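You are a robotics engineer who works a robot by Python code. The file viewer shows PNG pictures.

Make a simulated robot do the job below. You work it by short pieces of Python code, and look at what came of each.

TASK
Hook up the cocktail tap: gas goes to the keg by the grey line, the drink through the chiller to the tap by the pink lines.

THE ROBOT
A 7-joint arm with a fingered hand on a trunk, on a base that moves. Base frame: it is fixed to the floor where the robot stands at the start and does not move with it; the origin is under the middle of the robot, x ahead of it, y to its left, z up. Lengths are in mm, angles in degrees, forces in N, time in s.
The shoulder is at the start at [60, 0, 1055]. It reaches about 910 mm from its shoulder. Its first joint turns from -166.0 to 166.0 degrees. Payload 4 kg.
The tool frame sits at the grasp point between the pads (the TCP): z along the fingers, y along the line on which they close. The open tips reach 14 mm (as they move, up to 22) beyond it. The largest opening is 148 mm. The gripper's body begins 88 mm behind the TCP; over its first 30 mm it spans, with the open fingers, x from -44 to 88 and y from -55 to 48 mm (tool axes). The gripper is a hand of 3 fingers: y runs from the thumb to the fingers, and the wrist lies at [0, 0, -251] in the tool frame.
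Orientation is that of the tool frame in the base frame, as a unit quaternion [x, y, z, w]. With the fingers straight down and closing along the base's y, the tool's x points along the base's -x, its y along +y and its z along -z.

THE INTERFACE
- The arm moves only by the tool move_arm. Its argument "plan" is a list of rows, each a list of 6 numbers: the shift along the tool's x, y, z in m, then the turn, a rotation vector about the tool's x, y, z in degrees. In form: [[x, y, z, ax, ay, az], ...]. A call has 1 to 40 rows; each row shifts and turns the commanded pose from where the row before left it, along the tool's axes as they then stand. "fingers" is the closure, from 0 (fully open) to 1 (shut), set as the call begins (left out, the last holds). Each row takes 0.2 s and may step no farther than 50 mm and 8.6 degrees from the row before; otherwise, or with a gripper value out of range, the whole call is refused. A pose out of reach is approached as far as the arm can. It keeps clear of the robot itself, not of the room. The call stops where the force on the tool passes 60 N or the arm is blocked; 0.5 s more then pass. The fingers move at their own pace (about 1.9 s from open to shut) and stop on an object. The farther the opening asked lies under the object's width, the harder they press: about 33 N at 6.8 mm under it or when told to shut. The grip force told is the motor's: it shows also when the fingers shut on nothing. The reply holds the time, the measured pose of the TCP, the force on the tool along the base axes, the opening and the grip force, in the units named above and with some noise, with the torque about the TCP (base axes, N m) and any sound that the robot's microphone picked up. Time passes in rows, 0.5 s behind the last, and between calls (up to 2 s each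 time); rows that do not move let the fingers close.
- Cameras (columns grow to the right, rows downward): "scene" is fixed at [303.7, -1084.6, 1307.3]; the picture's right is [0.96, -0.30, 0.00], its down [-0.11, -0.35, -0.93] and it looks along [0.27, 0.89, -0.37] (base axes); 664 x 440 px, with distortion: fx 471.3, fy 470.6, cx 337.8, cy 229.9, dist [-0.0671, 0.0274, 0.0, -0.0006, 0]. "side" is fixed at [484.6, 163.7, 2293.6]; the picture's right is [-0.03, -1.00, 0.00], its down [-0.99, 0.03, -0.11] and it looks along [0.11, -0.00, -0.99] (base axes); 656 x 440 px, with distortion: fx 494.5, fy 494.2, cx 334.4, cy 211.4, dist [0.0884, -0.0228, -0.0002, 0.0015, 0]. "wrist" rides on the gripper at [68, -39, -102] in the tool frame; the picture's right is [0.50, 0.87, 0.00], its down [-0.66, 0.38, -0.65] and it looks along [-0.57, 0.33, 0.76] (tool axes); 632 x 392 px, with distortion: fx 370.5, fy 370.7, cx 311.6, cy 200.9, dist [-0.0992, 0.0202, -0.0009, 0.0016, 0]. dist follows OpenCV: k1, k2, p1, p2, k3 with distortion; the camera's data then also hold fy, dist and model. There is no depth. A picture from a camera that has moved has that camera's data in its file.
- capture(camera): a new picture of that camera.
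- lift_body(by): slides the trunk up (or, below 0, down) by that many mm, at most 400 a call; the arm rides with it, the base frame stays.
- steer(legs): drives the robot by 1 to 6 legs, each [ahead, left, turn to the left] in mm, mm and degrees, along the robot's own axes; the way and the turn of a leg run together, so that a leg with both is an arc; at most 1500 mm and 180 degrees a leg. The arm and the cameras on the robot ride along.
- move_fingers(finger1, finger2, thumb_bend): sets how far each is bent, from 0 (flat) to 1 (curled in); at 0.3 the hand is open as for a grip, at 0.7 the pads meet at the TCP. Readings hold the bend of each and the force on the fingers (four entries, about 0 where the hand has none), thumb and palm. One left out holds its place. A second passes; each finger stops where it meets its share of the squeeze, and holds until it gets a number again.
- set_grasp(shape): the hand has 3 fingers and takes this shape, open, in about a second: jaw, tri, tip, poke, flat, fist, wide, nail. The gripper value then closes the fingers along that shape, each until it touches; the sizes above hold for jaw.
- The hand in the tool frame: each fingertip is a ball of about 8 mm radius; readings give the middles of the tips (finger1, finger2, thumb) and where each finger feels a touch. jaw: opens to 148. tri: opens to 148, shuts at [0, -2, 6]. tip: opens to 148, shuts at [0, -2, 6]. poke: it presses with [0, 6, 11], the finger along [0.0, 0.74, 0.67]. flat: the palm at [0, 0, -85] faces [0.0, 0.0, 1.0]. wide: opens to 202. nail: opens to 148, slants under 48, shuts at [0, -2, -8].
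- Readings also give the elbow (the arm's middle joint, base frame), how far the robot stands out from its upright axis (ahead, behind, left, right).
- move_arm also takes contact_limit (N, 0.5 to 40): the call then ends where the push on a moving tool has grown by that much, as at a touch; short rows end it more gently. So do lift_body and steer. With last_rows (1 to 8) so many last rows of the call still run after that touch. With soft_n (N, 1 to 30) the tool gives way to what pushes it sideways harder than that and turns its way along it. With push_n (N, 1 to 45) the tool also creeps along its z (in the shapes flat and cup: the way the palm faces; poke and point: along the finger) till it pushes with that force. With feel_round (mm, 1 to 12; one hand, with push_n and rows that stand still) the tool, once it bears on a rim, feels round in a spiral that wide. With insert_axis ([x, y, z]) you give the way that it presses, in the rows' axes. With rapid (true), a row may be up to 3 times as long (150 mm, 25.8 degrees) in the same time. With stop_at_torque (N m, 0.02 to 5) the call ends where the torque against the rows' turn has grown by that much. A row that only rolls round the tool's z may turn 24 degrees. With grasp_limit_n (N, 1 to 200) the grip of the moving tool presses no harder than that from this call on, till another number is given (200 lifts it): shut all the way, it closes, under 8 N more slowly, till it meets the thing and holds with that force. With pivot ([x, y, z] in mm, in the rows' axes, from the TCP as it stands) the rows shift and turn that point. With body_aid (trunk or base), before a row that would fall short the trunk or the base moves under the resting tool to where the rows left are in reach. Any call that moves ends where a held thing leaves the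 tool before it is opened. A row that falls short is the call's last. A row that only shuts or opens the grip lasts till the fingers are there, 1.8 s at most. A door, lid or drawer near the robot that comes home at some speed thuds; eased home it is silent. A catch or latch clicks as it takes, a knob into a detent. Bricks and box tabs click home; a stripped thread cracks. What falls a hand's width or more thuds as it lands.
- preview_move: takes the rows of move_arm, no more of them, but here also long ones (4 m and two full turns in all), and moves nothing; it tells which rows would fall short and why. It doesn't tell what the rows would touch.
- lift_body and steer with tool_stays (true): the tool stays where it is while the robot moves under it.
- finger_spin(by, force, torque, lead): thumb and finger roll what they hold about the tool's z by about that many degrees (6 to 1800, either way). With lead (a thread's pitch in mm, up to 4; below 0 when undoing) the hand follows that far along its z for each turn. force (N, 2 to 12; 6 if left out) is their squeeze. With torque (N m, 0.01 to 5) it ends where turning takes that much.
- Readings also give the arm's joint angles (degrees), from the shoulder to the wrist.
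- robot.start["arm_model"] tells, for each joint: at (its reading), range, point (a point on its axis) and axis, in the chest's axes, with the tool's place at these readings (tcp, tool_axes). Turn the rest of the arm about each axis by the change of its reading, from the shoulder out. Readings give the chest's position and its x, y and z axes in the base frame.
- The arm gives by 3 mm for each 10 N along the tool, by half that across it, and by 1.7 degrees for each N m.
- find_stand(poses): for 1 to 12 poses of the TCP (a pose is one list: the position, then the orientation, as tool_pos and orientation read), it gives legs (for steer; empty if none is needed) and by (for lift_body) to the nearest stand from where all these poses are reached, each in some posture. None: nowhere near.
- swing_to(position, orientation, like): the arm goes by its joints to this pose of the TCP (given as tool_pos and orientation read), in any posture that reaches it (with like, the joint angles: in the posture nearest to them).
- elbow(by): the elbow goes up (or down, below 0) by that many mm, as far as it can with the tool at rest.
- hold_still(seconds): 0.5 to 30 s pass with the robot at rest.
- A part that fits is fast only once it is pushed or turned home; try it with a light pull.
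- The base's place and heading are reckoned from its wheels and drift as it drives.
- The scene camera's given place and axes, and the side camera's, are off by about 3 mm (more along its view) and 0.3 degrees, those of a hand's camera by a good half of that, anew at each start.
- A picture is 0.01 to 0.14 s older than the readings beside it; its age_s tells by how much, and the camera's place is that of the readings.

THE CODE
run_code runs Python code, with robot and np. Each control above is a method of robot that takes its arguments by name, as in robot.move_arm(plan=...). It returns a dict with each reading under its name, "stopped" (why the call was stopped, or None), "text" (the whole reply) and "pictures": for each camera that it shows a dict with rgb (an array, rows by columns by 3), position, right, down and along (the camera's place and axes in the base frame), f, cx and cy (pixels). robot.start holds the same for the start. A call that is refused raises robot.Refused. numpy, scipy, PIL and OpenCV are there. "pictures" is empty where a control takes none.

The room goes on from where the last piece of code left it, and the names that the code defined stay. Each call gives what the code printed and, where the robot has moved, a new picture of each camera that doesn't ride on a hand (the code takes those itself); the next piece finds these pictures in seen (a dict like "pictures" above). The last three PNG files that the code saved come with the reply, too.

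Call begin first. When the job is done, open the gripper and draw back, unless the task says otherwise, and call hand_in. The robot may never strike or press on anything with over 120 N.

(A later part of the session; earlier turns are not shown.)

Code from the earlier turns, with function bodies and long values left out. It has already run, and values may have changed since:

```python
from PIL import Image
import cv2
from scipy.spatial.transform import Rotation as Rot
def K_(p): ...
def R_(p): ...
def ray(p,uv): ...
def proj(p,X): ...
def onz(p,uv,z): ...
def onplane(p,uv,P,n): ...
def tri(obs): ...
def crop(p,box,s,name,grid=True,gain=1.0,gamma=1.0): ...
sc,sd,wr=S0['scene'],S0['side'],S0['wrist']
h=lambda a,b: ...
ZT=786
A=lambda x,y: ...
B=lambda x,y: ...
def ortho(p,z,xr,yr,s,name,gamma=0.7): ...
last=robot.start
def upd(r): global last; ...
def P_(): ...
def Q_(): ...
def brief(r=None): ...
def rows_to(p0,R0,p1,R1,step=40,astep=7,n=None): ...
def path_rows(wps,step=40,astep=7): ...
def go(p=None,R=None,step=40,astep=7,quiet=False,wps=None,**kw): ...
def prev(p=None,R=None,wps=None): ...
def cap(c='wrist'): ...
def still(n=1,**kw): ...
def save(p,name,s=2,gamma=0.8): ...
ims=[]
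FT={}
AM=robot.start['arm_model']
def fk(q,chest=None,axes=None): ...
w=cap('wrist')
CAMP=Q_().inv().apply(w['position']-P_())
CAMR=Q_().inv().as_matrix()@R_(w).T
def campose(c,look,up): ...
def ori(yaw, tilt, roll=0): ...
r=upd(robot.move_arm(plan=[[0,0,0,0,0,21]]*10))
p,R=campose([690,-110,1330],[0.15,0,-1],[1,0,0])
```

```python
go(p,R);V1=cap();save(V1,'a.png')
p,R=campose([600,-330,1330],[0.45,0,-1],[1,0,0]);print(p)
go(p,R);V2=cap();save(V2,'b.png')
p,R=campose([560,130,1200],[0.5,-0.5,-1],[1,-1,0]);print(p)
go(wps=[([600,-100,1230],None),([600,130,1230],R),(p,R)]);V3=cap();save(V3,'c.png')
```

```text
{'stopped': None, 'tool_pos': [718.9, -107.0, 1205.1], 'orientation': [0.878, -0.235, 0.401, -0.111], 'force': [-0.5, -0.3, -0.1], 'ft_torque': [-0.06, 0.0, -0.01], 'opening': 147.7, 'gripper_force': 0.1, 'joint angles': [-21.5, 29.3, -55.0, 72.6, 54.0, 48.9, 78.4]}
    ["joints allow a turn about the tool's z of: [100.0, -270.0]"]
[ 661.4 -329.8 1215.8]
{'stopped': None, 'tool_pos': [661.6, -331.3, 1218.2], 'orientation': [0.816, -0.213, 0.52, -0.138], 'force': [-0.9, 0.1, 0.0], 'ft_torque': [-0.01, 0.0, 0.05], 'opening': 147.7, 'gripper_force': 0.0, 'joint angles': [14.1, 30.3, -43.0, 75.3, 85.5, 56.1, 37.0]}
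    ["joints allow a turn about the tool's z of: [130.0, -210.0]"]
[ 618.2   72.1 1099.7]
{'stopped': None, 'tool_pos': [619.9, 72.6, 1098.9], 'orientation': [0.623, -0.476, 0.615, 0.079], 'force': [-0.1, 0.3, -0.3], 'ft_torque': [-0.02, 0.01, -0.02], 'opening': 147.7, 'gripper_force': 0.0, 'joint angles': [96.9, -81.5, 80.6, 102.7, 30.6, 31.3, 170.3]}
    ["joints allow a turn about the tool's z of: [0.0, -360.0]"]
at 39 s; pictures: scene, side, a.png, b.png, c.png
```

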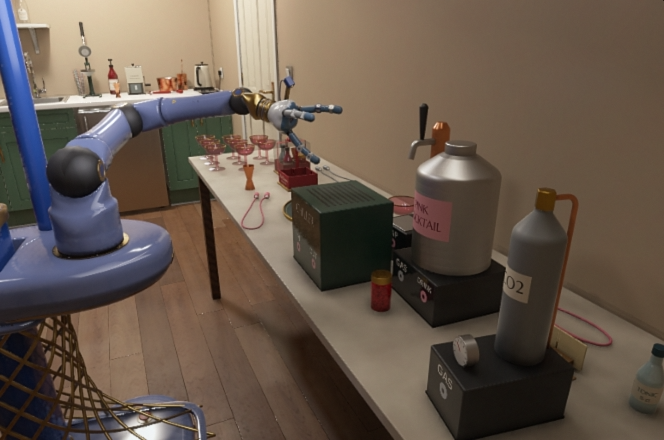

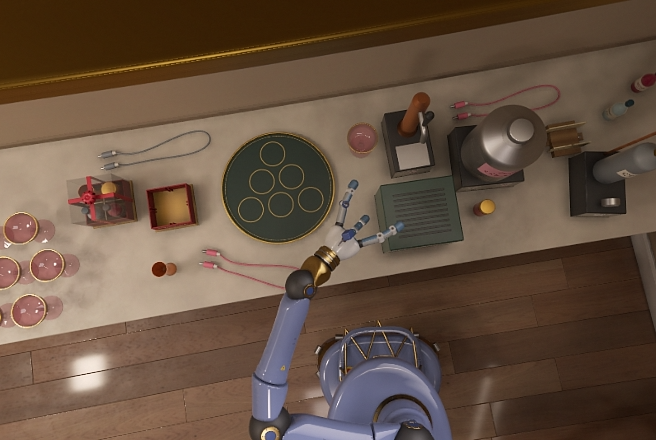

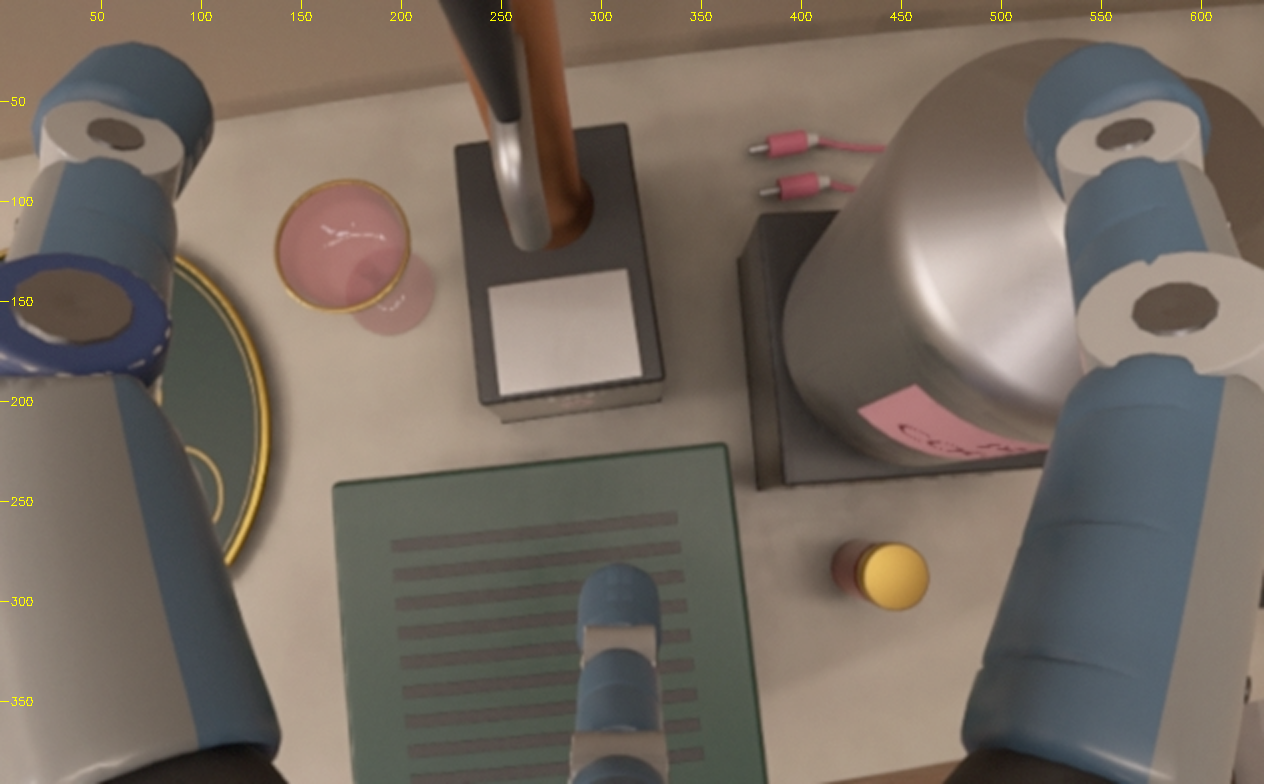

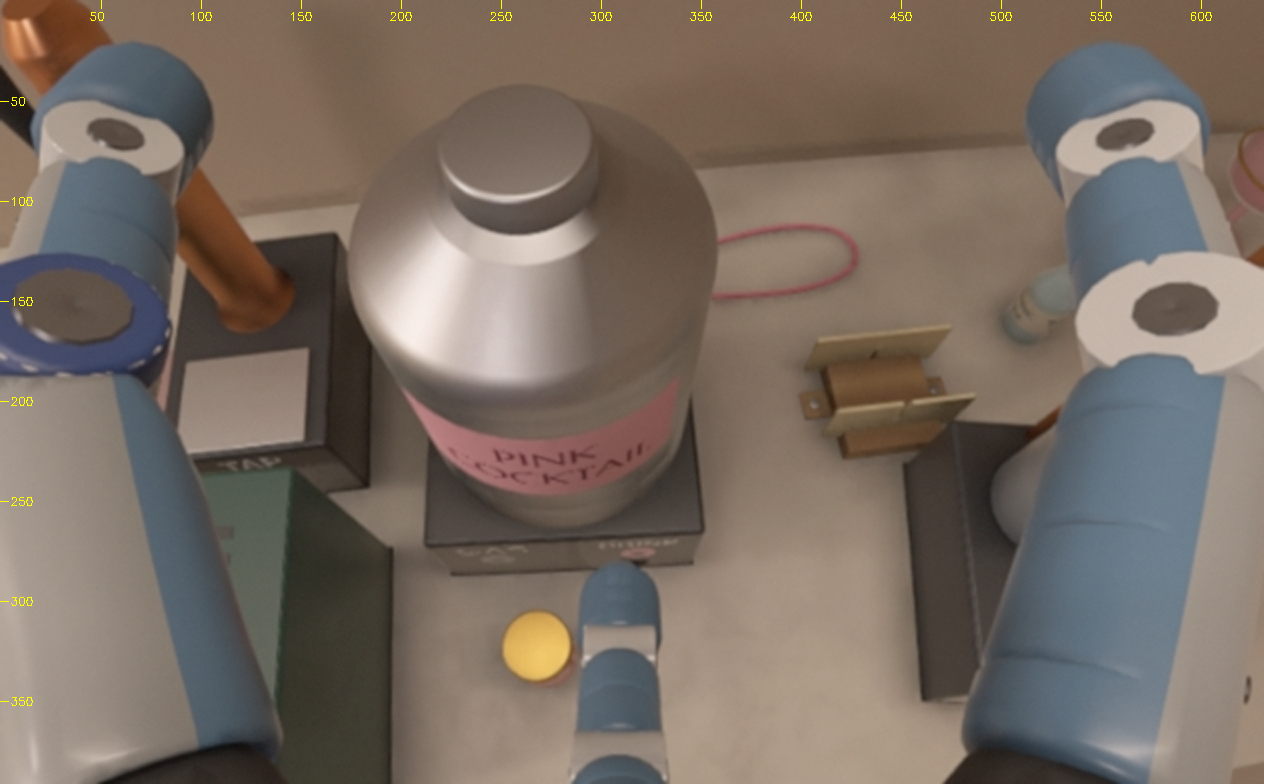

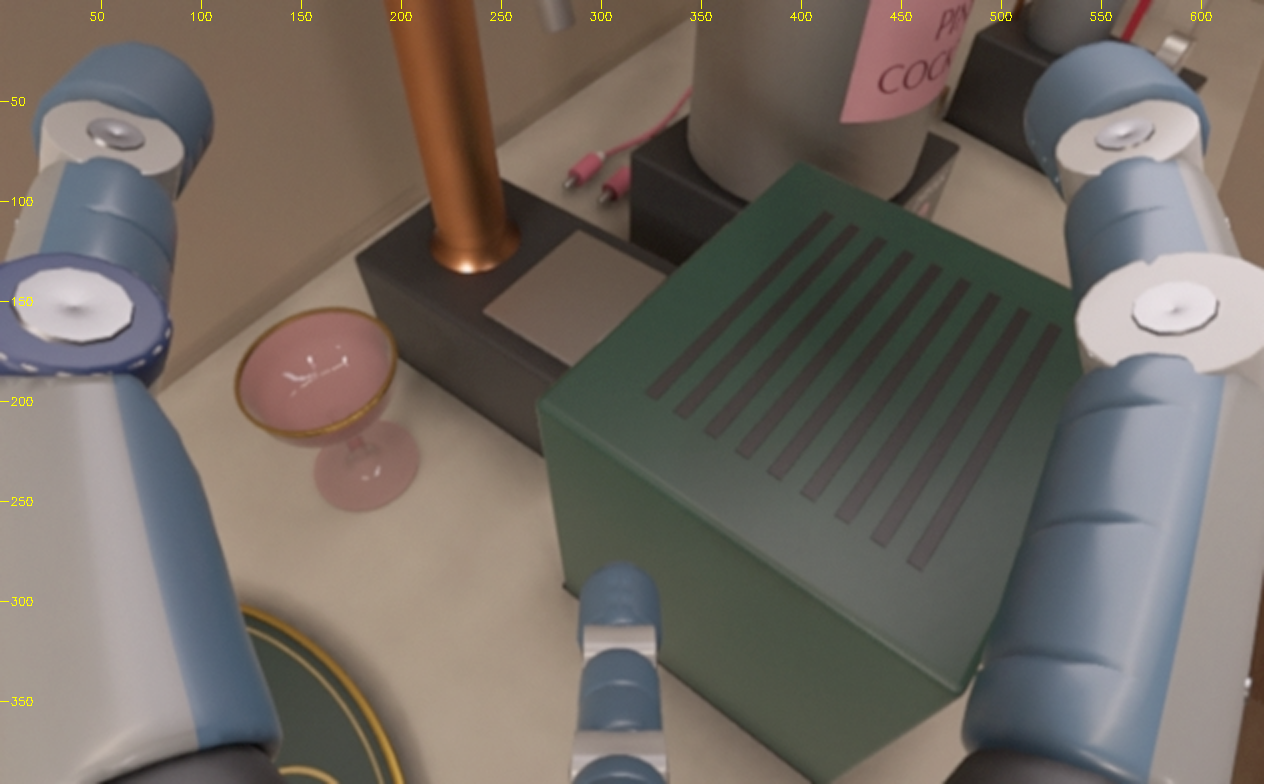

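```python
print('chiller BR',tri([(V1,h(727,443)),(V2,h(293,469)),(V3,h(803,162))]))
print('chiller BL',tri([(V1,h(333,484)),(V3,h(538,403))]))
print('tap top FR',tri([(V1,h(665,379)),(V2,h(327,446))]))
print('tap top BR',tri([(V1,h(627,124)),(V2,h(335,233))]))
print('tap top BL',tri([(V1,h(455,147)),(V3,h(356,257))]))
print('tap top FL',onz(V1,h(480,404),876))
print('tap bot FR',tri([(V1,h(662,401)),(V2,h(368,488))]))
print('keg top FL',tri([(V1,h(783,484)),(V2,h(426,545))]))
print('keg top FR',tri([(V3,h(958,147)),(V2,h(704,531))]))
print('keg top BL',tri([(V1,h(760,214)),(V3,h(631,153))]))
print('keg bot FL',tri([(V1,h(757,489)),(V2,h(451,575))]))
print('jar',tri([(V1,h(896,576)),(V2,h(537,646))]))
print('pinkB1',tri([(V1,h(787,144)),(V3,h(588,167))]),'tip',tri([(V1,h(749,151)),(V3,h(565,186))]))
print('pinkB2',onz(V1,h(799,186),794),'tip',tri([(V1,h(759,193)),(V3,h(600,204))]))
print('glass',onz(V1,h(391,290),787),onz(V3,h(367,465),787), tri([(V1,h(343,245)),(V3,h(317,372))]))
print('wall',onz(V1,h(215,132),786),onz(V1,h(900,34),786))
crop(V1,(360,50,460,110),12,'a.png')
ortho(V1,794,(920,1010),(-320,-190),8,'b.png');
```

```text
chiller BR (array([ 724.9, -156.6,  968.2]), [0.9, 0.2, 0.9])
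chiller BL (array([704. ,  38.6, 968.7]), [0.6, 0.6])
tap top FR (array([ 774.7, -131. ,  871.4]), [0.2, 0.2])
tap top BR (array([ 947.7, -106.7,  874.8]), [0.3, 0.3])
tap top BL (array([931.6,   8.4, 874.5]), [0.2, 0.2])
tap top FL [758.  -15.3 876. ]
tap bot FR (array([ 773. , -133. ,  785.8]), [0.5, 0.5])
keg top FL (array([ 709.5, -205.2,  867. ]), [0.4, 0.4])
keg top FR (array([ 721.9, -382.7,  869.8]), [0.9, 0.9])
keg top BL (array([ 884.2, -193.9,  873.4]), [0.1, 0.1])
keg bot FL (array([ 708.1, -203.6,  780.2]), [0.4, 0.4])
jar (array([ 650.3, -278.7,  856. ]), [0.4, 0.4])
pinkB1 (array([ 976. , -232.4,  793.3]), [0.4, 0.4]) tip (array([ 971.6, -202.1,  791.2]), [0.5, 0.5])
pinkB2 [ 940.8 -239.9  794. ] tip (array([ 937.4, -210.1,  786.9]), [0.4, 0.4])
glass [859.2  75.2 787. ] [856.   77.5 787. ] (array([860.7,  77. , 880.9]), [0.5, 0.5])
wall [996.9 234.4 786. ] [1082.3 -333.3  786. ]
at 39 s; pictures: a.png, b.png
```

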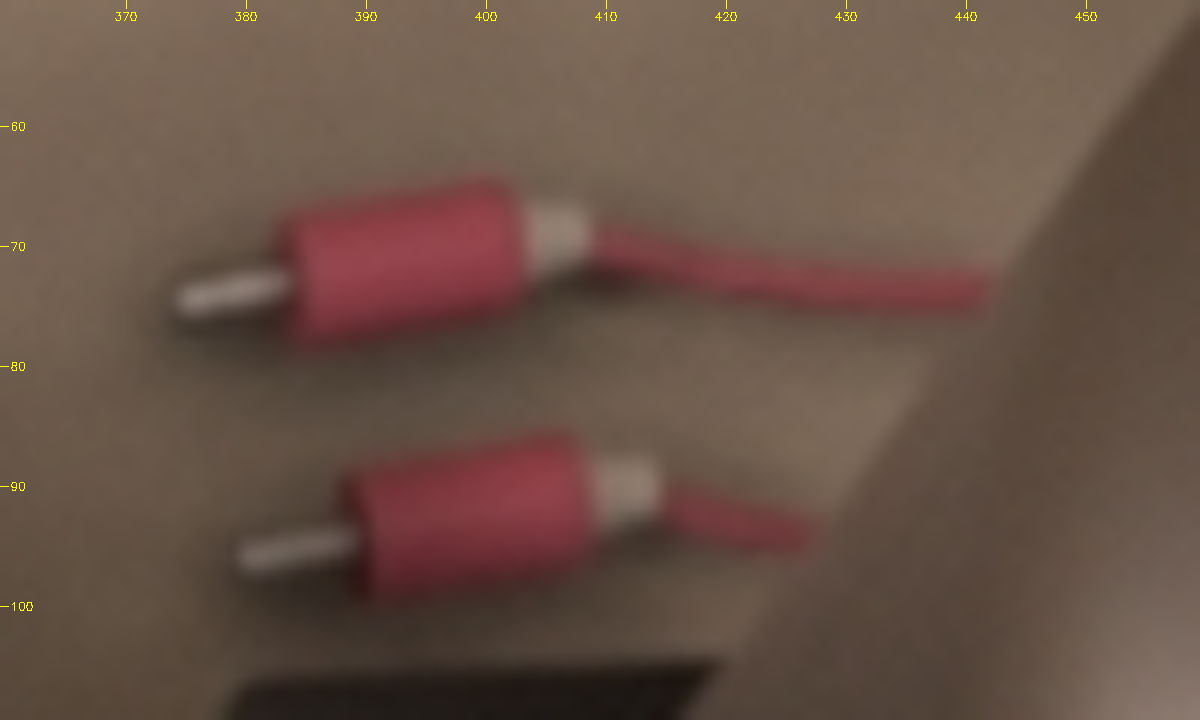

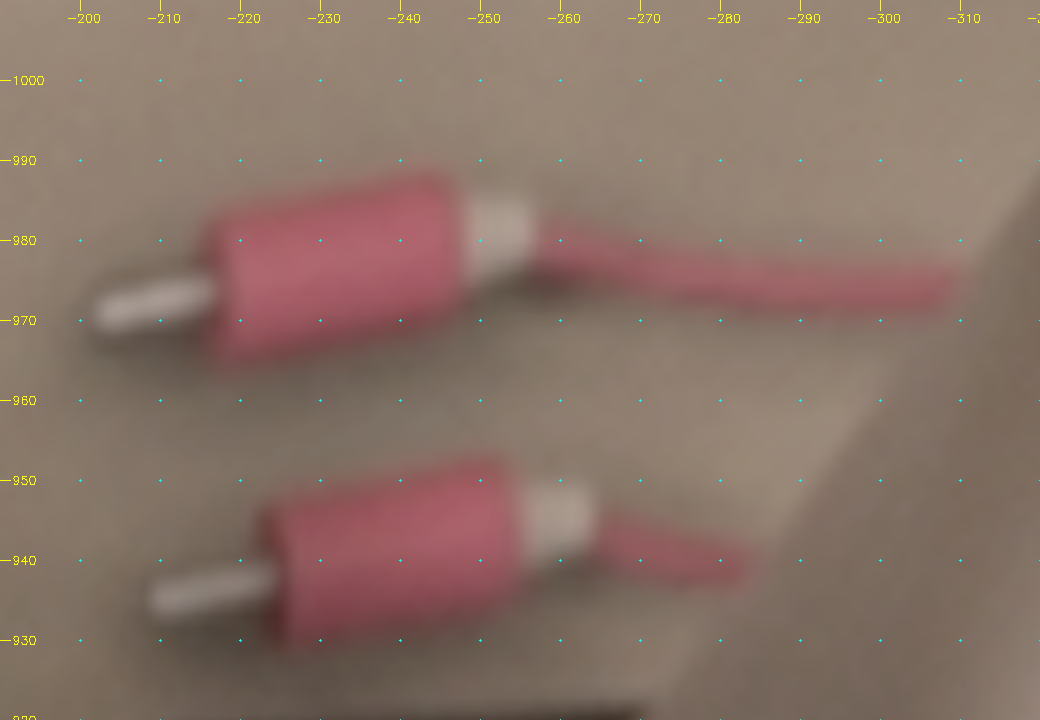

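```python
go([450,60,1220],None)
R0=ori(0,0,0)
r=upd(robot.swing_to(position=[380,0,1150],orientation=R0.as_quat().tolist(),like=[0,0,0,100,0,80,0]));brief()
print(last['elbow'], fk(last['joint angles'])[0])
TB={}
for b in [0,0.15,0.3,0.45,0.6,0.65,0.7,0.75,0.8,0.85,0.9,1.0]:
    r=upd(robot.move_fingers(finger1=0.55,finger2=0.55,thumb_bend=b));TB[b]=r['fingertips']
    print(b,r['bend'],r['fingertips'],r['finger forces'],r['opening'])
print(r['text'])
```

```text
{'stopped': None, 'tool_pos': [451.0, 62.5, 1220.0], 'orientation': [0.624, -0.478, 0.613, 0.079], 'force': [0.3, -0.4, 0.2], 'ft_torque': [0.0, 0.02, 0.0], 'opening': 147.7, 'gripper_force': 0.0, 'joint angles': [71.8, -76.1, 56.8, 120.6, 23.9, 40.0, 154.6]}
    ["joints allow a turn about the tool's z of: [30.0, 0.0]"]
{'stopped': None, 'tool_pos': [378.3, 0.9, 1149.2], 'orientation': [1.0, 0.001, -0.001, 0.0], 'force': [0.2, -0.3, -0.5], 'ft_torque': [0.02, 0.01, 0.04], 'opening': 147.7, 'gripper_force': 0.0, 'joint angles': [66.8, -14.4, 54.7, 102.4, 11.7, 86.2, 76.0]}
[63.1, 70.1, 1386.3] [[  59.4    1.3  893.2]
 [  59.4    1.3 1055.1]
 [  49.5   24.4 1152.9]
 [  61.8   71.2 1386.3]
 [ 166.2   53.3 1415. ]
 [ 379.2    1.  1400.1]
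 [ 379.2    1.  1330.1]
 [ 378.9    0.9 1149.5]]
0 [0.53, 0.52, 0.0] [[34.2, 20.1, 8.5], [-34.5, 19.9, 7.6], [0.4, -111.4, -15.8]] [0.0, 0.0, 0.0, 0.1, 0.1, 0.0] 122.4
0.15 [0.55, 0.55, 0.2] [[31.3, 18.1, 5.7], [-30.1, 17.4, 5.9], [0.4, -103.4, -5.3]] [0.1, 0.0, 0.0, 0.0, 0.0, 0.0] 110.6
0.3 [0.55, 0.55, 0.31] [[31.3, 18.1, 5.7], [-30.1, 17.4, 5.9], [0.2, -85.2, 5.0]] [0.0, 0.1, 0.0, 0.0, 0.0, 0.0] 93.1
0.45 [0.55, 0.55, 0.45] [[31.3, 18.1, 5.7], [-30.1, 17.4, 5.9], [-0.1, -54.7, 5.7]] [0.0, 0.0, 0.1, 0.1, 0.1, 0.0] 64.3
0.6 [0.55, 0.55, 0.61] [[31.3, 18.1, 5.7], [-30.1, 17.4, 5.9], [-0.4, -26.8, 5.5]] [0.1, 0.0, 0.0, 0.1, 0.1, 0.0] 39.6
0.65 [0.55, 0.55, 0.65] [[31.3, 18.1, 5.7], [-30.1, 17.4, 5.9], [0.2, -17.6, 6.1]] [0.0, 0.1, 0.1, 0.0, 0.1, 0.0] 32.5
0.7 [0.55, 0.55, 0.7] [[31.3, 18.1, 5.7], [-30.1, 17.4, 5.9], [-0.1, -8.5, 6.2]] [0.1, 0.1, 0.1, 0.0, 0.0, 0.0] 26.1
0.75 [0.55, 0.55, 0.79] [[31.3, 18.1, 5.7], [-30.1, 17.4, 5.9], [0.2, 2.7, -0.6]] [0.0, 0.0, 0.1, 0.1, 0.0, 0.0] 20.9
0.8 [0.55, 0.55, 0.84] [[31.3, 18.1, 5.7], [-30.1, 17.4, 5.9], [0.8, 11.7, -13.2]] [0.0, 0.0, 0.0, 0.0, 0.1, 0.0] 22.4
0.85 [0.55, 0.55, 0.9] [[31.3, 18.1, 5.7], [-30.1, 17.4, 5.9], [0.2, 17.0, -18.4]] [0.1, 0.0, 0.1, 0.0, 0.0, 0.0] 24.7
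0.9 [0.55, 0.55, 0.92] [[31.3, 18.1, 5.7], [-30.1, 17.4, 5.9], [0.0, 22.2, -23.2]] [0.0, 0.1, 0.0, 0.0, 0.2, 0.1] 28.8
1.0 [0.55, 0.55, 1.0] [[31.3, 18.1, 5.7], [-30.1, 17.4, 5.9], [-0.3, 28.2, -38.8]] [0.0, 0.0, 0.0, 0.0, 0.0, 0.1] 40.4
clock: 56.4
tool_pos: [378.4, 0.9, 1149.3]
orientation: [1.0, 0.0, -0.001, 0.0]
force: [0.1, -0.3, -1.2]
mean force: [-0.05, 0.02, -0.07]
ft_torque: [0.0, 0.0, 0.01]
opening: 40.4
gripper_force: 0.0
shape: fingers
bend: [0.55, 0.55, 1.0]
finger forces: [0.0, 0.0, 0.0, 0.0, 0.0, 0.1]
fingertips: [[31.3, 18.1, 5.7], [-30.1, 17.4, 5.9], [-0.3, 28.2, -38.8]]
joint angles: [66.9, -14.4, 54.9, 102.3, 11.6, 86.2, 76.3]
elbow: [63.1, 70.1, 1386.3]
trunk travel left (down, up): [-490.0, 100.0]
robot x, y, heading: [-0.7, 1.1, 0.1]
stands out: [475.0, 285.0, 333.0, 261.0]
chest position: [-0.6, 1.1, 1054.9]
chest axes: [[1.0, 0.0, 0.0], [0.0, 1.0, -0.0001], [0.0, 0.0001, 1.0]]
at 56 s; pictures: scene, side
```

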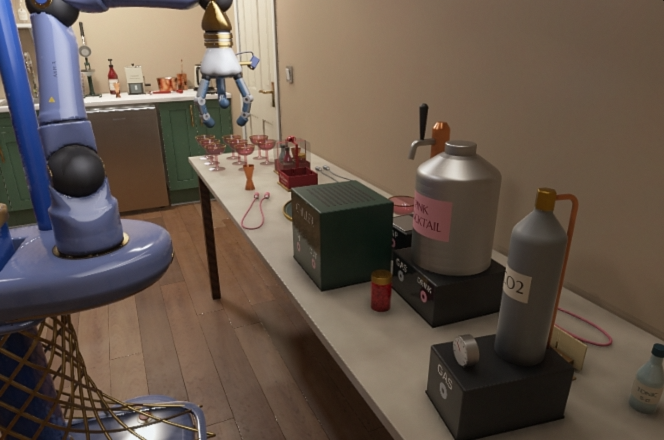

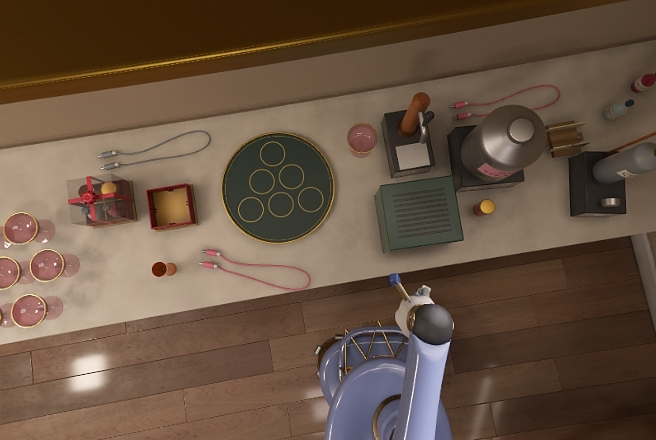

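```python
upd(robot.move_fingers(finger1=0.55,finger2=0.55,thumb_bend=0.6))
go(wps=[([330,-300,1180],ori(0,0,-30)),([250,-560,1200],ori(0,0,-90))])
print(Q_().as_matrix())
ims=[];HS={}
def side_view(s_,o,ex,ey,xr,yr,s):
    a=np.arange(xr[0],xr[1],1/s);b=np.arange(yr[0],yr[1],1/s);Aa,Bb=np.meshgrid(a,b)
    P=o+Aa[...,None]*ex+Bb[...,None]*ey
    uv=proj(s_,P.reshape(-1,3)).reshape(Aa.shape+(2,)).astype(np.float32)
    im=cv2.remap(s_['rgb'],uv[...,0],uv[...,1],cv2.INTER_CUBIC)
    for x in range(int(np.ceil(xr[0]/20))*20,xr[1],20):
        cv2.putText(im,str(x),(int((x-xr[0])*s)-10,12),0,0.35,(255,255,0),1)
        for y in range(int(np.ceil(yr[0]/20))*20,yr[1],20):
            cv2.circle(im,(int((x-xr[0])*s),int((y-yr[0])*s)),1,(0,255,255),-1);cv2.putText(im,str(y),(0,int((y-yr[0])*s)+4),0,0.35,(255,255,0),1)
    return im
for b in [0.45,0.6,0.65,0.7,0.8,1.0]:
    upd(robot.move_fingers(thumb_bend=b));s_=cap('scene');HS[b]=s_
    Rm=Q_().as_matrix()
    ims.append(side_view(s_,P_(),Rm[:,1],Rm[:,2],(-90,70),(-150,30),3))
Image.fromarray(np.vstack([np.hstack(ims[:3]),np.hstack(ims[3:])])).save('a.png')
Image.fromarray(side_view(s_,P_(),Rm[:,1],Rm[:,2],(-130,130),(-300,30),3)).save('b.png')
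```

```text
{'stopped': None, 'tool_pos': [272.0, -493.4, 1194.6], 'orientation': [0.796, 0.605, 0.002, 0.003], 'force': [0.2, -0.3, -0.5], 'ft_torque': [0.0, 0.02, 0.01], 'opening': 39.6, 'gripper_force': 0.0, 'joint angles': [67.3, 43.4, 2.2, 21.7, -1.3, 114.6, -50.8]}
    ['out of reach, approached as far as the arm can: row 15 (row 15: joint 6 at its end (1 is at the shoulder); short by 11.0 mm and 2.0 degrees)', "joints allow a turn about the tool's z of: [230.0, -120.0]"]
[[ 0.3  1.   0. ]
 [ 1.  -0.3 -0. ]
 [-0.   0.  -1. ]]
at 67 s; pictures: scene, side, a.png, b.png
```

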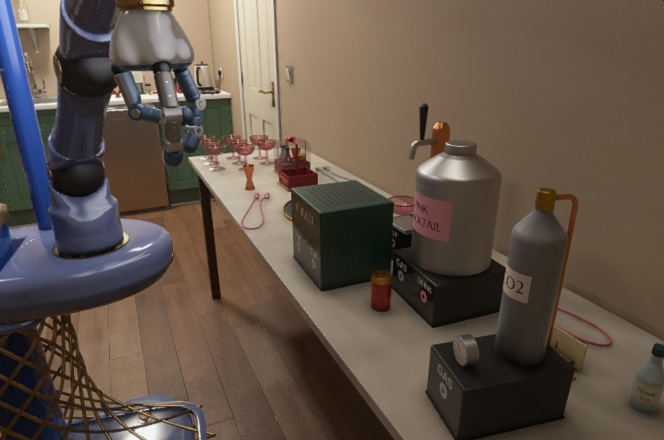

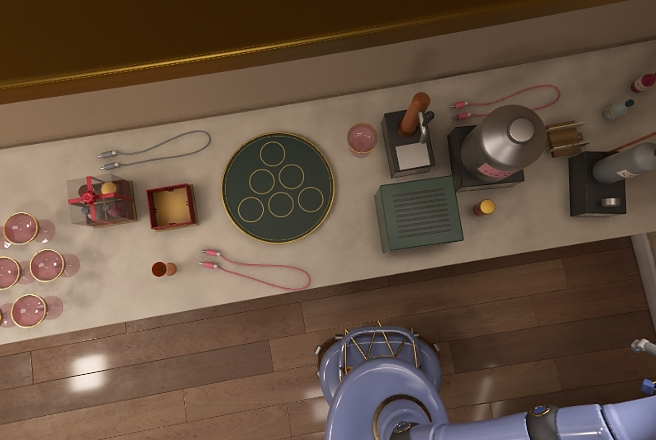

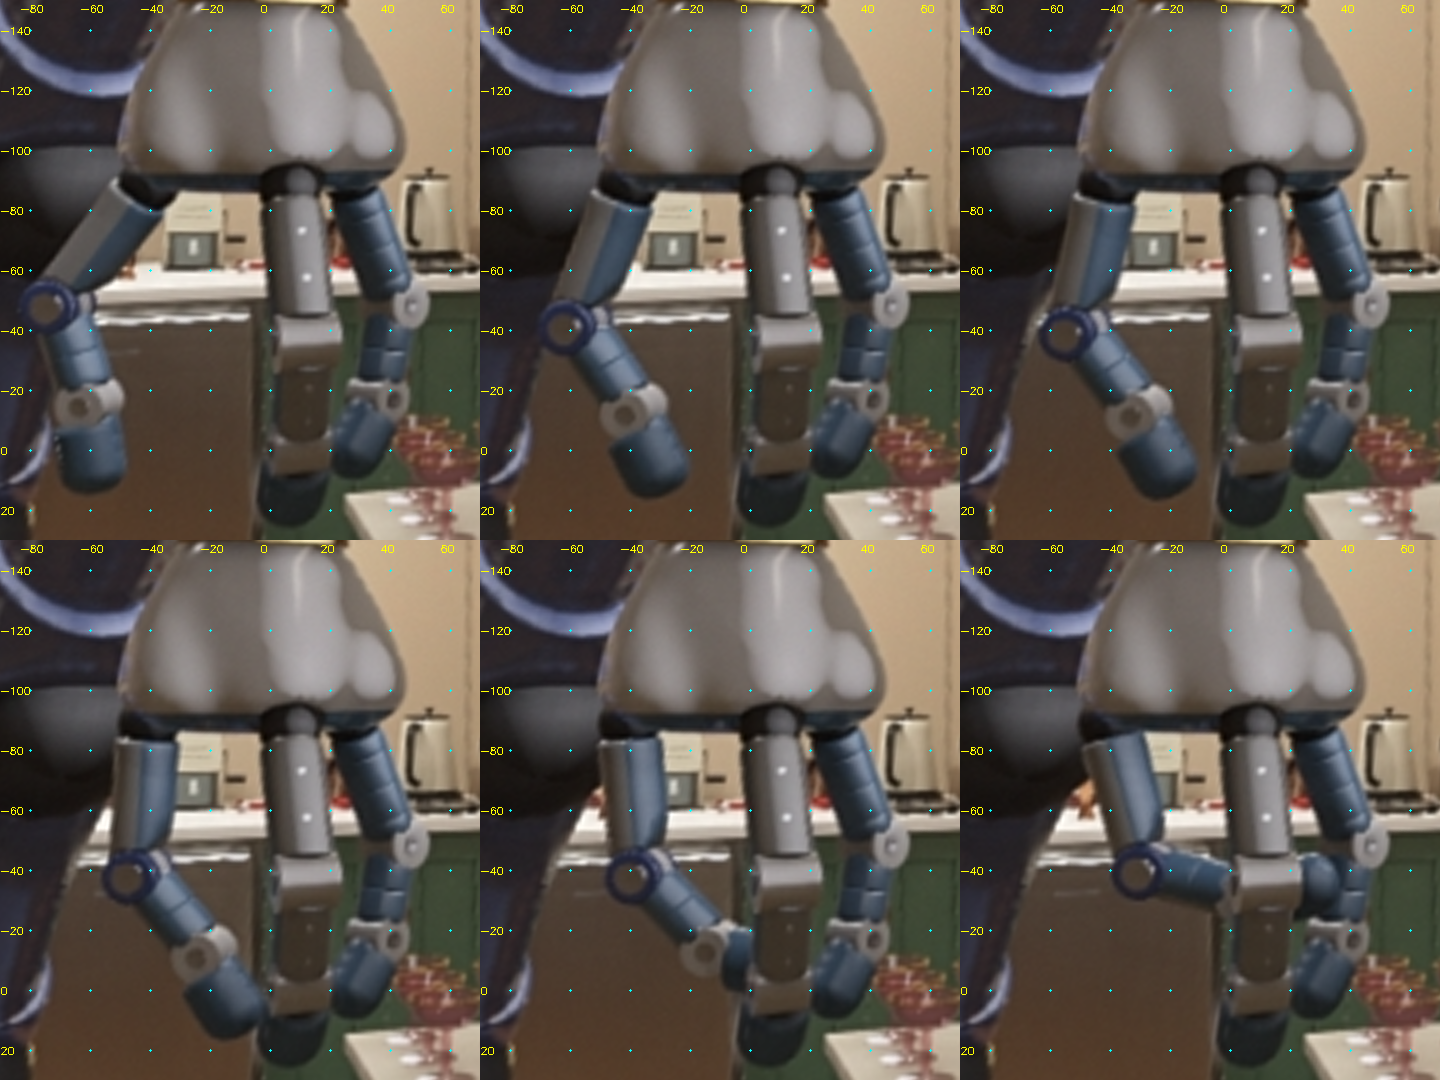

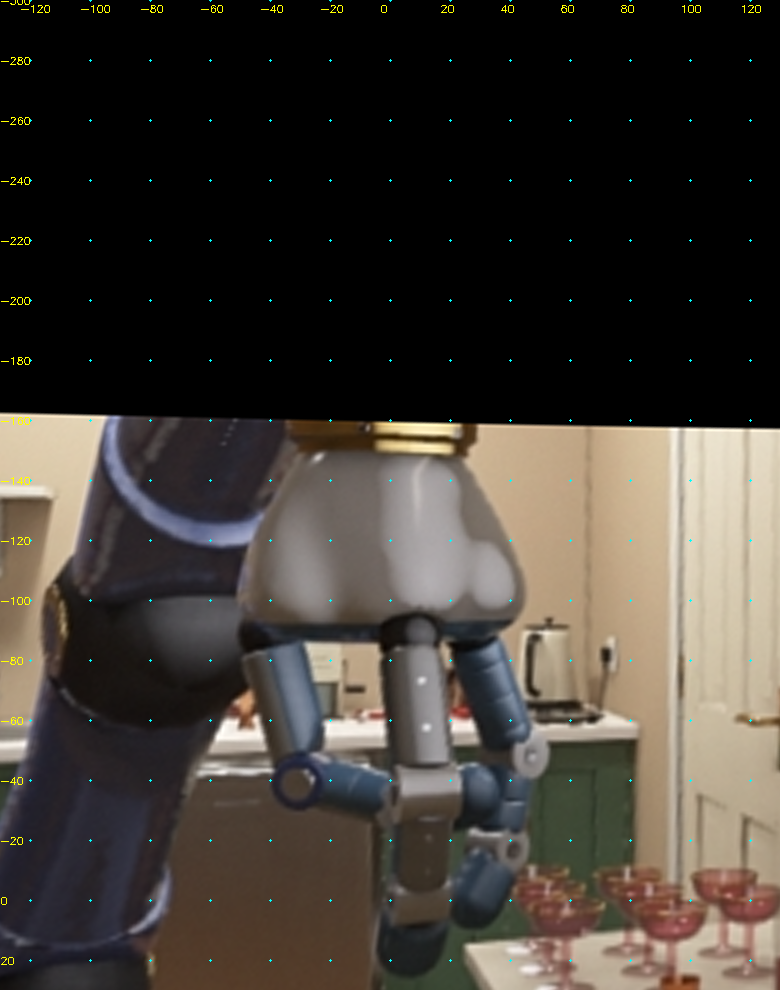

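```python
go([380,-200,1150],ori(0,0,-60))
ZT=784.5
def box(cx,cy,sx,sy,yaw,z0,z1): return ('b',np.array([cx,cy,(z0+z1)/2]),np.array([sx/2,sy/2,(z1-z0)/2]),yaw)
def cyl(cx,cy,r,z0,z1): return ('c',np.array([cx,cy,(z0+z1)/2]),r,(z1-z0)/2)
W={'table':box(752,0,588,2600,7.8,ZT-35,ZT),
 'wall':box(1033+100,0,200,4000,8.2,0,2500),
 'chiller':box(625,-71,177,197,6.4,ZT,970),
 'tap':box(853,-61,176,117,8.2,ZT,875),'tapcol':cyl(885,-58,24,875,1130),'spout':box(832,-67,72,22,8.2,1045,1180),
 'kegbase':box(804,-288,177,178,3.9,ZT,872),'keg':cyl(802,-289,88,872,1085),'keg2':cyl(802,-289,60,872,1105),'kegcap':cyl(802,-289,28,872,1128),
 'co2base':box(707,-607,177,108,-2.8,ZT,875),'co2':cyl(735,-609,42,875,1140),'gauge':cyl(648,-605,24,875,925),'pipe':cyl(785,-612,10,875,1135),
 'jar':cyl(650,-279,21,ZT,858),'glass':cyl(859,77,45,ZT,884),'tray':cyl(740,330,174,ZT,805),
 'card':box(852,-535,105,115,8,ZT,860),'tonic':cyl(932,-688,24,ZT,920),'bitters':cyl(1010,-780,22,ZT,920),
 'redbox':box(690,640,130,130,7.8,ZT,840),'gift':box(705,825,135,135,7.8,ZT,925),'jigger':cyl(502,655,22,ZT,875)}
def sdf(o,P):
    d=P-o[1]
    if o[0]=='b':
        c,s=np.cos(np.radians(o[3])),np.sin(np.radians(o[3]));q=np.abs(np.stack([c*d[:,0]+s*d[:,1],-s*d[:,0]+c*d[:,1],d[:,2]],1))-o[2]
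    else: q=np.stack([np.hypot(d[:,0],d[:,1])-o[2],np.abs(d[:,2])-o[3]],1)
    return np.linalg.norm(np.maximum(q,0),axis=1)+np.minimum(q.max(1),0)
FB=np.array([0,0.3,0.45,0.6,0.65,0.7,0.8,1.0])
FJ=np.array([[78,-62,100,-36,111,-16],[78,-62,83,-22,83,6],[68,-50,59,-16,55,6],[54,-43,36,-14,26.5,6],[48,-41,28,-13,17.6,6],[41,-40,19,-13,8,6],[34,-40,9,-14,-12,-13],[25,-41,-6,-34,-28,-39]],float)
def hand_spheres(b=(0.62,0.62,1.0)):
    S=[];N=[]
    for bi,az,nm in zip(b,(30,150,-90),('f1','f2','th')):
        j=[np.interp(bi,FB,FJ[:,k]) for k in range(6)];u=np.array([np.cos(np.radians(az)),np.sin(np.radians(az))])
        pts=[(36,-90),(j[0],j[1]),(j[2],j[3]),(j[4],j[5])]
        for k in range(3):
            for t in np.linspace(0,1,4)[1:]:
                r=pts[k][0]*(1-t)+pts[k+1][0]*t;z=pts[k][1]*(1-t)+pts[k+1][1]*t
                S.append([*(u*r),z,8 if k==2 else 10]);N.append(nm+('tip' if k==2 else ''))
    for a in np.radians(np.arange(0,360,30)):
        S.append([36*np.cos(a),36*np.sin(a),-100,13]);N.append('palm');S.append([27*np.cos(a),27*np.sin(a),-128,14]);N.append('palm')
    for z,r in [(-160,34),(-185,34),(-215,36),(-251,46)]: S.append([0,0,z,r]);N.append('wrist')
    S+=[[71,-39,-109,19],[77,-44,-120,16],[50,-29,-112,8],[70,-40,-138,6]];N+=['cam']*4
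    return np.array(S),N
ODO=[np.zeros(3),0.0]   # world = Rz(yaw)*odom + t
def o2w(P): return Rot.from_euler('z',ODO[1],degrees=True).apply(P)+ODO[0]
def w2o(P): return Rot.from_euler('z',-ODO[1],degrees=True).apply(np.array(P,float)-ODO[0])
def clear(p,R,b=(0.62,0.62,1.0),q=None,skip=(),top=4,chest=None,axes=None):
    S,N=hand_spheres(b);P=R.apply(S[:,:3])+np.array(p);rad=S[:,3]
    if q is not None:
        J,_=fk(q,chest,axes);ex=[];er=[]
        for a,c,r0,r1,nm in [(1,3,52,52,'upper'),(3,4,52,48,'elbow'),(4,5,46,44,'fore')]:
            for t in np.linspace(0,1,7): ex.append(J[a]*(1-t)+J[c]*t);er.append(r0*(1-t)+r1*t);N=N+[nm]
        P=np.vstack([P,ex]);rad=np.r_[rad,er]
    P=o2w(P);out=[]
    for k,o in W.items():
        if k in skip: continue
        d=sdf(o,P)-rad;i=int(d.argmin());out.append((round(float(d[i])),k,N[i]))
    return sorted(out)[:top]
def now_clear(**k): return clear(P_(),Q_(),last['bend'],last['joint angles'],**k)
def draw_world(p,name,s=2):
    im=crop(p,(0,0,2000,2000),s,None,grid=False,gamma=0.8)
    for k,o in W.items():
        if k in('wall',):continue
        if o[0]=='b':
            Rz=Rot.from_euler('z',o[3],degrees=True);cs=[[1,1],[1,-1],[-1,-1],[-1,1],[1,1]]
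            ring=lambda z:np.vstack([np.linspace(Rz.apply(np.array([*cs[i],z])*o[2]),Rz.apply(np.array([*cs[i+1],z])*o[2]),12) for i in range(4)])+o[1]
        else:
            a=np.linspace(0,2*np.pi,30);ring=lambda z:np.stack([o[2]*np.cos(a),o[2]*np.sin(a),z*o[3]+0*a],1)+o[1]
        for z in (1,-1):
            X=w2o(ring(z));Xc=(X-p['position'])@R_(p).T;ok=(Xc[:,2]>30)&(np.hypot(Xc[:,0],Xc[:,1])<1.25*Xc[:,2])
            uv=(proj(p,X)+.5)*s
            for i in range(len(uv)-1):
                if ok[i] and ok[i+1]: cv2.line(im,tuple(int(v) for v in uv[i]),tuple(int(v) for v in uv[i+1]),(0,255,0) if z>0 else (0,160,255),1)
    Image.fromarray(im).save(name)
draw_world(sd,'a.png');draw_world(sc,'b.png')
for roll in (-90,30,150,-60):
    print(roll,clear([650,-279,846],ori(0,12,roll),(0.55,)*3,skip=['jar']))
```

```text
{'stopped': None, 'tool_pos': [379.4, -200.2, 1150.2], 'orientation': [0.866, 0.5, -0.002, 0.001], 'force': [0.1, -0.2, 0.7], 'ft_torque': [-0.01, -0.02, -0.04], 'opening': 40.5, 'gripper_force': 0.1, 'joint angles': [41.7, 2.5, 10.4, 92.2, -0.7, 85.4, -1.2]}
    ["joints allow a turn about the tool's z of: [170.0, -170.0]"]
-90 [(11, 'chiller', 'cam'), (33, 'kegbase', 'f1'), (37, 'keg', 'palm'), (40, 'table', 'thtip')]
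30 [(-13, 'keg', 'cam'), (15, 'keg2', 'cam'), (33, 'kegbase', 'th'), (40, 'table', 'f2tip')]
150 [(33, 'kegbase', 'f2'), (37, 'keg', 'palm'), (40, 'table', 'f1tip'), (53, 'chiller', 'f2')]
-60 [(4, 'chiller', 'cam'), (18, 'kegbase', 'f1'), (20, 'keg', 'f1'), (41, 'table', 'thtip')]
at 69 s; pictures: scene, side, a.png, b.png
```

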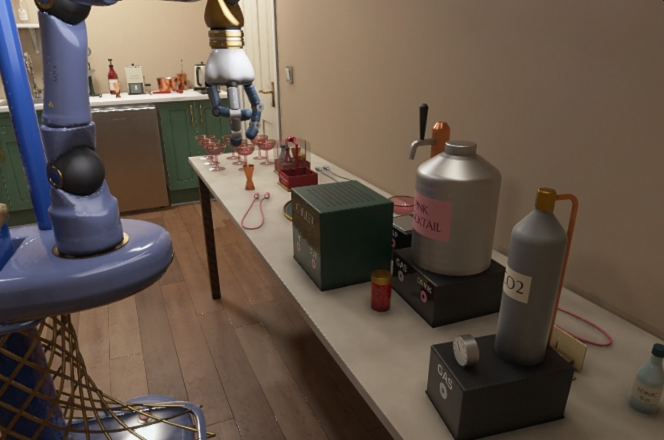

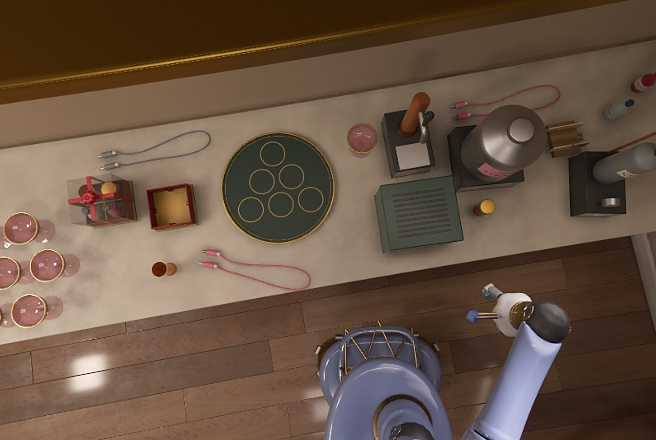

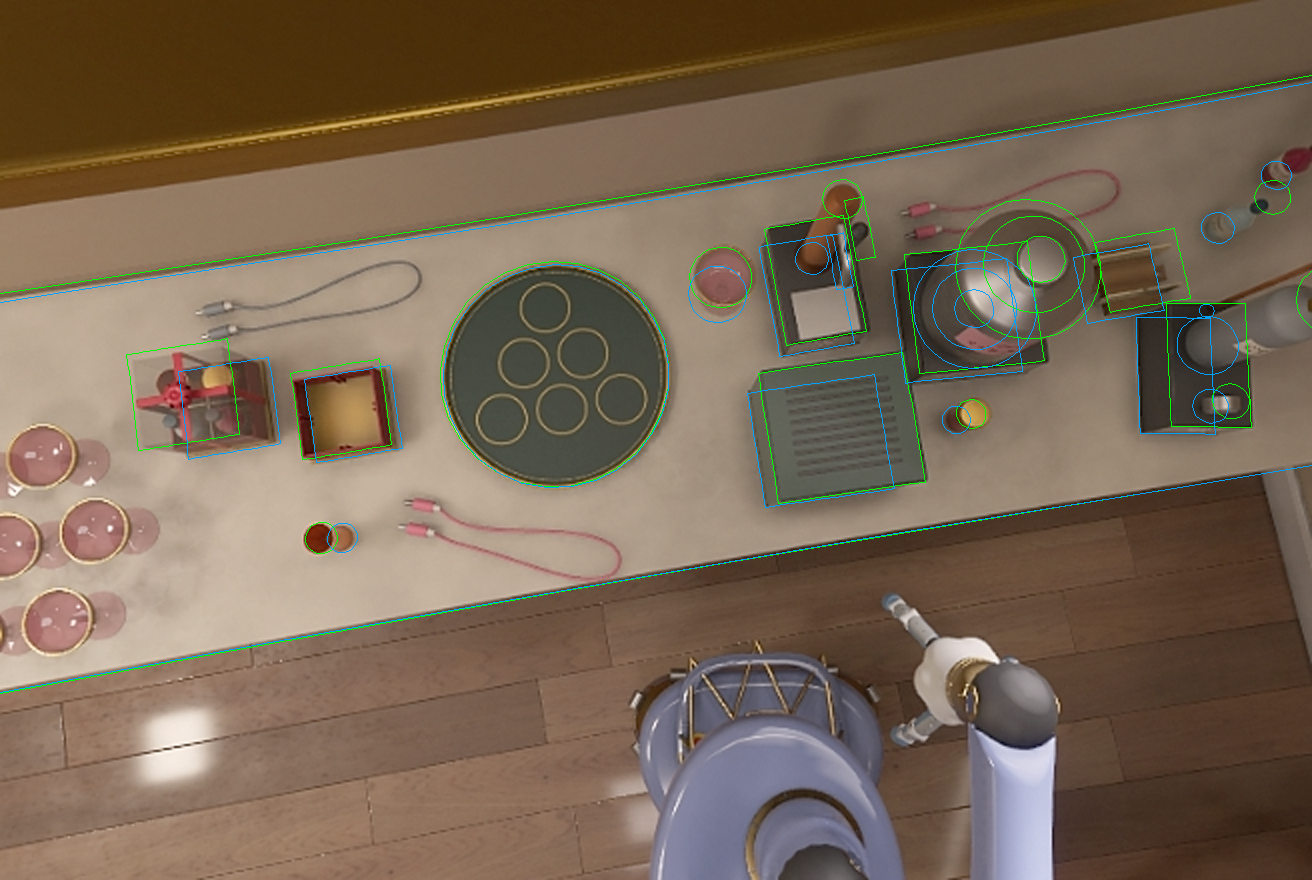

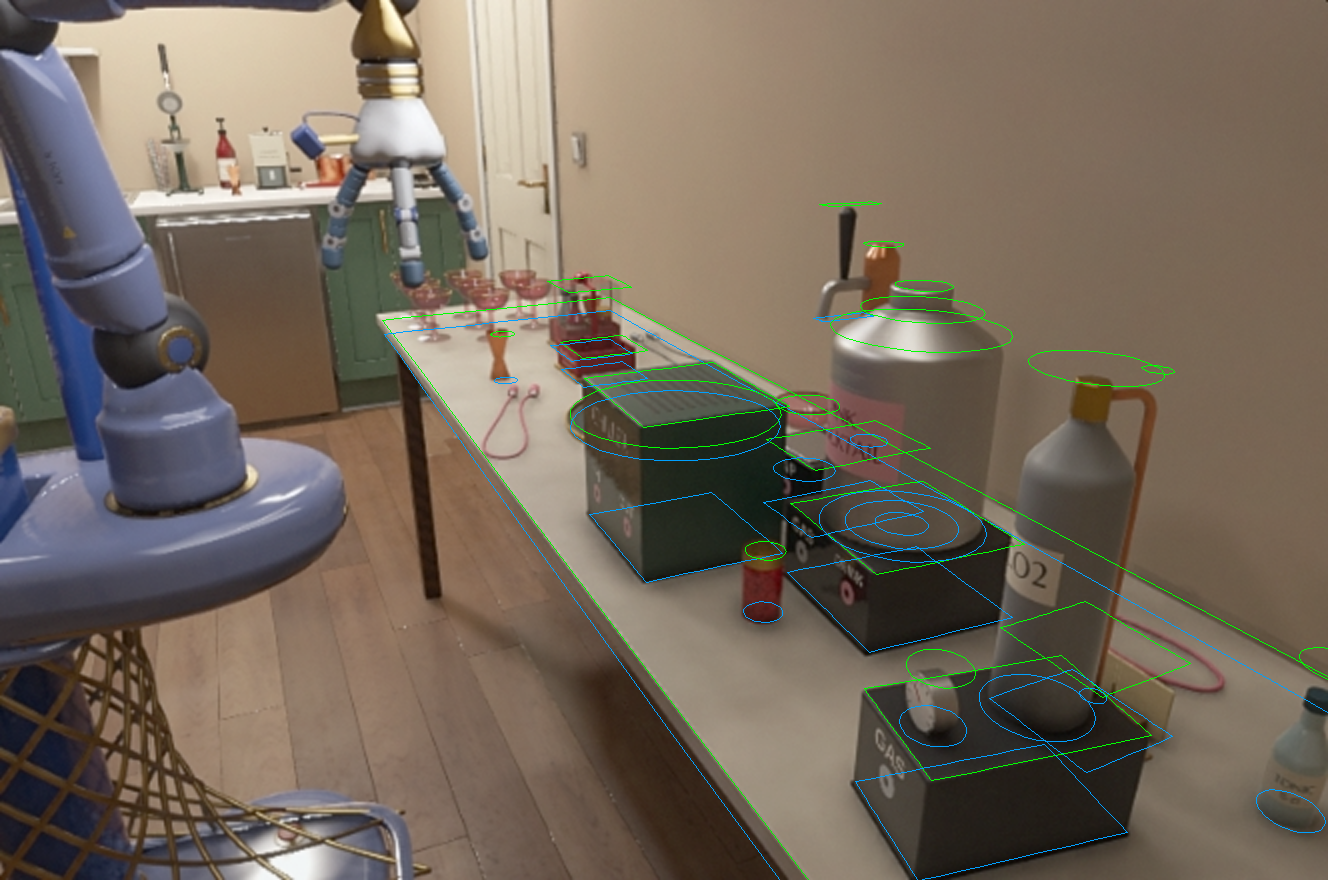

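```python
upd(robot.set_grasp(shape='jaw'))
go([330,-100,1150],ori(0,10,-60))
r=upd(robot.steer(legs=[[80,-400,0]]));brief();print(r['robot x, y, heading'],r['chest position'])
def seg_clear(p1,R1,b=None,n=8,**k):
    p0,R0=P_(),Q_();b=b or last['bend'];rv=(R0.inv()*R1).as_rotvec();best={}
    for t in np.linspace(0,1,n+1):
        for d,o,nm in clear(p0*(1-t)+np.array(p1)*t,R0*Rot.from_rotvec(rv*t),b,top=30,**k):
            if o not in best or d<best[o][0]: best[o]=(d,o,nm,round(t,2))
    return sorted(best.values())[:3]
p,R=campose([470,-420,1120],[0.9,0.1,-1],[1,0,0]);print(p,seg_clear(p,R))
go(p,R);V4=cap();draw_world(V4,'a.png');print(now_clear())
p,R=campose([470,-620,1120],[0.9,-0.1,-1],[1,0,0]);print(p,seg_clear(p,R))
go(p,R);V5=cap();draw_world(V5,'b.png');print(now_clear())
```

```text
{'stopped': None, 'tool_pos': [330.9, -98.8, 1147.9], 'orientation': [0.863, 0.498, 0.073, 0.043], 'force': [-0.1, -0.3, -0.7], 'ft_torque': [-0.01, -0.04, -0.01], 'opening': 148.0, 'gripper_force': 0.2, 'joint angles': [38.7, -19.8, 10.9, 114.0, 8.4, 77.0, 0.5]}
    ["joints allow a turn about the tool's z of: [230.0, -250.0]"]
{'stopped': None, 'tool_pos': [410.4, -499.7, 1148.2], 'orientation': [0.863, 0.499, 0.072, 0.042], 'force': [-0.9, 0.5, -0.1], 'ft_torque': [0.01, -0.01, -0.02], 'opening': 148.0, 'gripper_force': 0.0, 'joint angles': [38.7, -19.8, 10.9, 114.0, 8.4, 77.1, 0.5]}
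[81.8, -401.0, -0.1] [79.7, -401.5, 1055.9]
[ 563.  -410.8 1030.2] [(138, 'keg', 'thtip', np.float64(1.0)), (152, 'co2', 'f1tip', np.float64(1.0)), (152, 'jar', 'f2tip', np.float64(1.0))]
{'stopped': None, 'tool_pos': [501.1, -445.9, 1077.3], 'orientation': [0.879, 0.078, 0.455, -0.121], 'force': [0.8, 0.2, -0.7], 'ft_torque': [-0.02, -0.03, 0.0], 'opening': 148.0, 'gripper_force': 0.0, 'joint angles': [31.2, -19.2, -3.3, 146.7, 76.9, 43.0, -11.1]}
    ['out of reach, approached as far as the arm can: row 11 (row 11: joint 4 at its end (1 is at the shoulder); short by 10.0 mm and 5.0 degrees)', "joints allow a turn about the tool's z of: [180.0, -160.0]"]
[(168, 'co2', 'f1tip'), (196, 'gauge', 'f2tip'), (200, 'co2base', 'f2tip'), (220, 'chiller', 'thtip')]
[ 563.  -628.7 1030.2] [(67, 'gauge', 'f2tip', np.float64(1.0)), (85, 'co2base', 'f2tip', np.float64(1.0)), (116, 'co2', 'f1tip', np.float64(0.62))]
{'stopped': None, 'tool_pos': [505.9, -455.2, 1076.8], 'orientation': [0.873, 0.067, 0.467, -0.122], 'force': [0.3, -0.8, -0.4], 'ft_torque': [-0.01, -0.01, 0.0], 'opening': 148.0, 'gripper_force': 0.1, 'joint angles': [31.4, -17.3, -4.9, 146.6, 79.8, 43.7, -14.6]}
    ['out of reach, approached as far as the arm can: row 1 (row 1: joint 4 at its end (1 is at the shoulder); short by 22.0 mm and 5.0 degrees)', "joints allow a turn about the tool's z of: [180.0, -160.0]"]
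[(160, 'co2', 'f1tip'), (187, 'gauge', 'f2tip'), (193, 'co2base', 'f2tip'), (219, 'table', 'f2tip')]
at 78 s; pictures: scene, side, a.png, b.png
```

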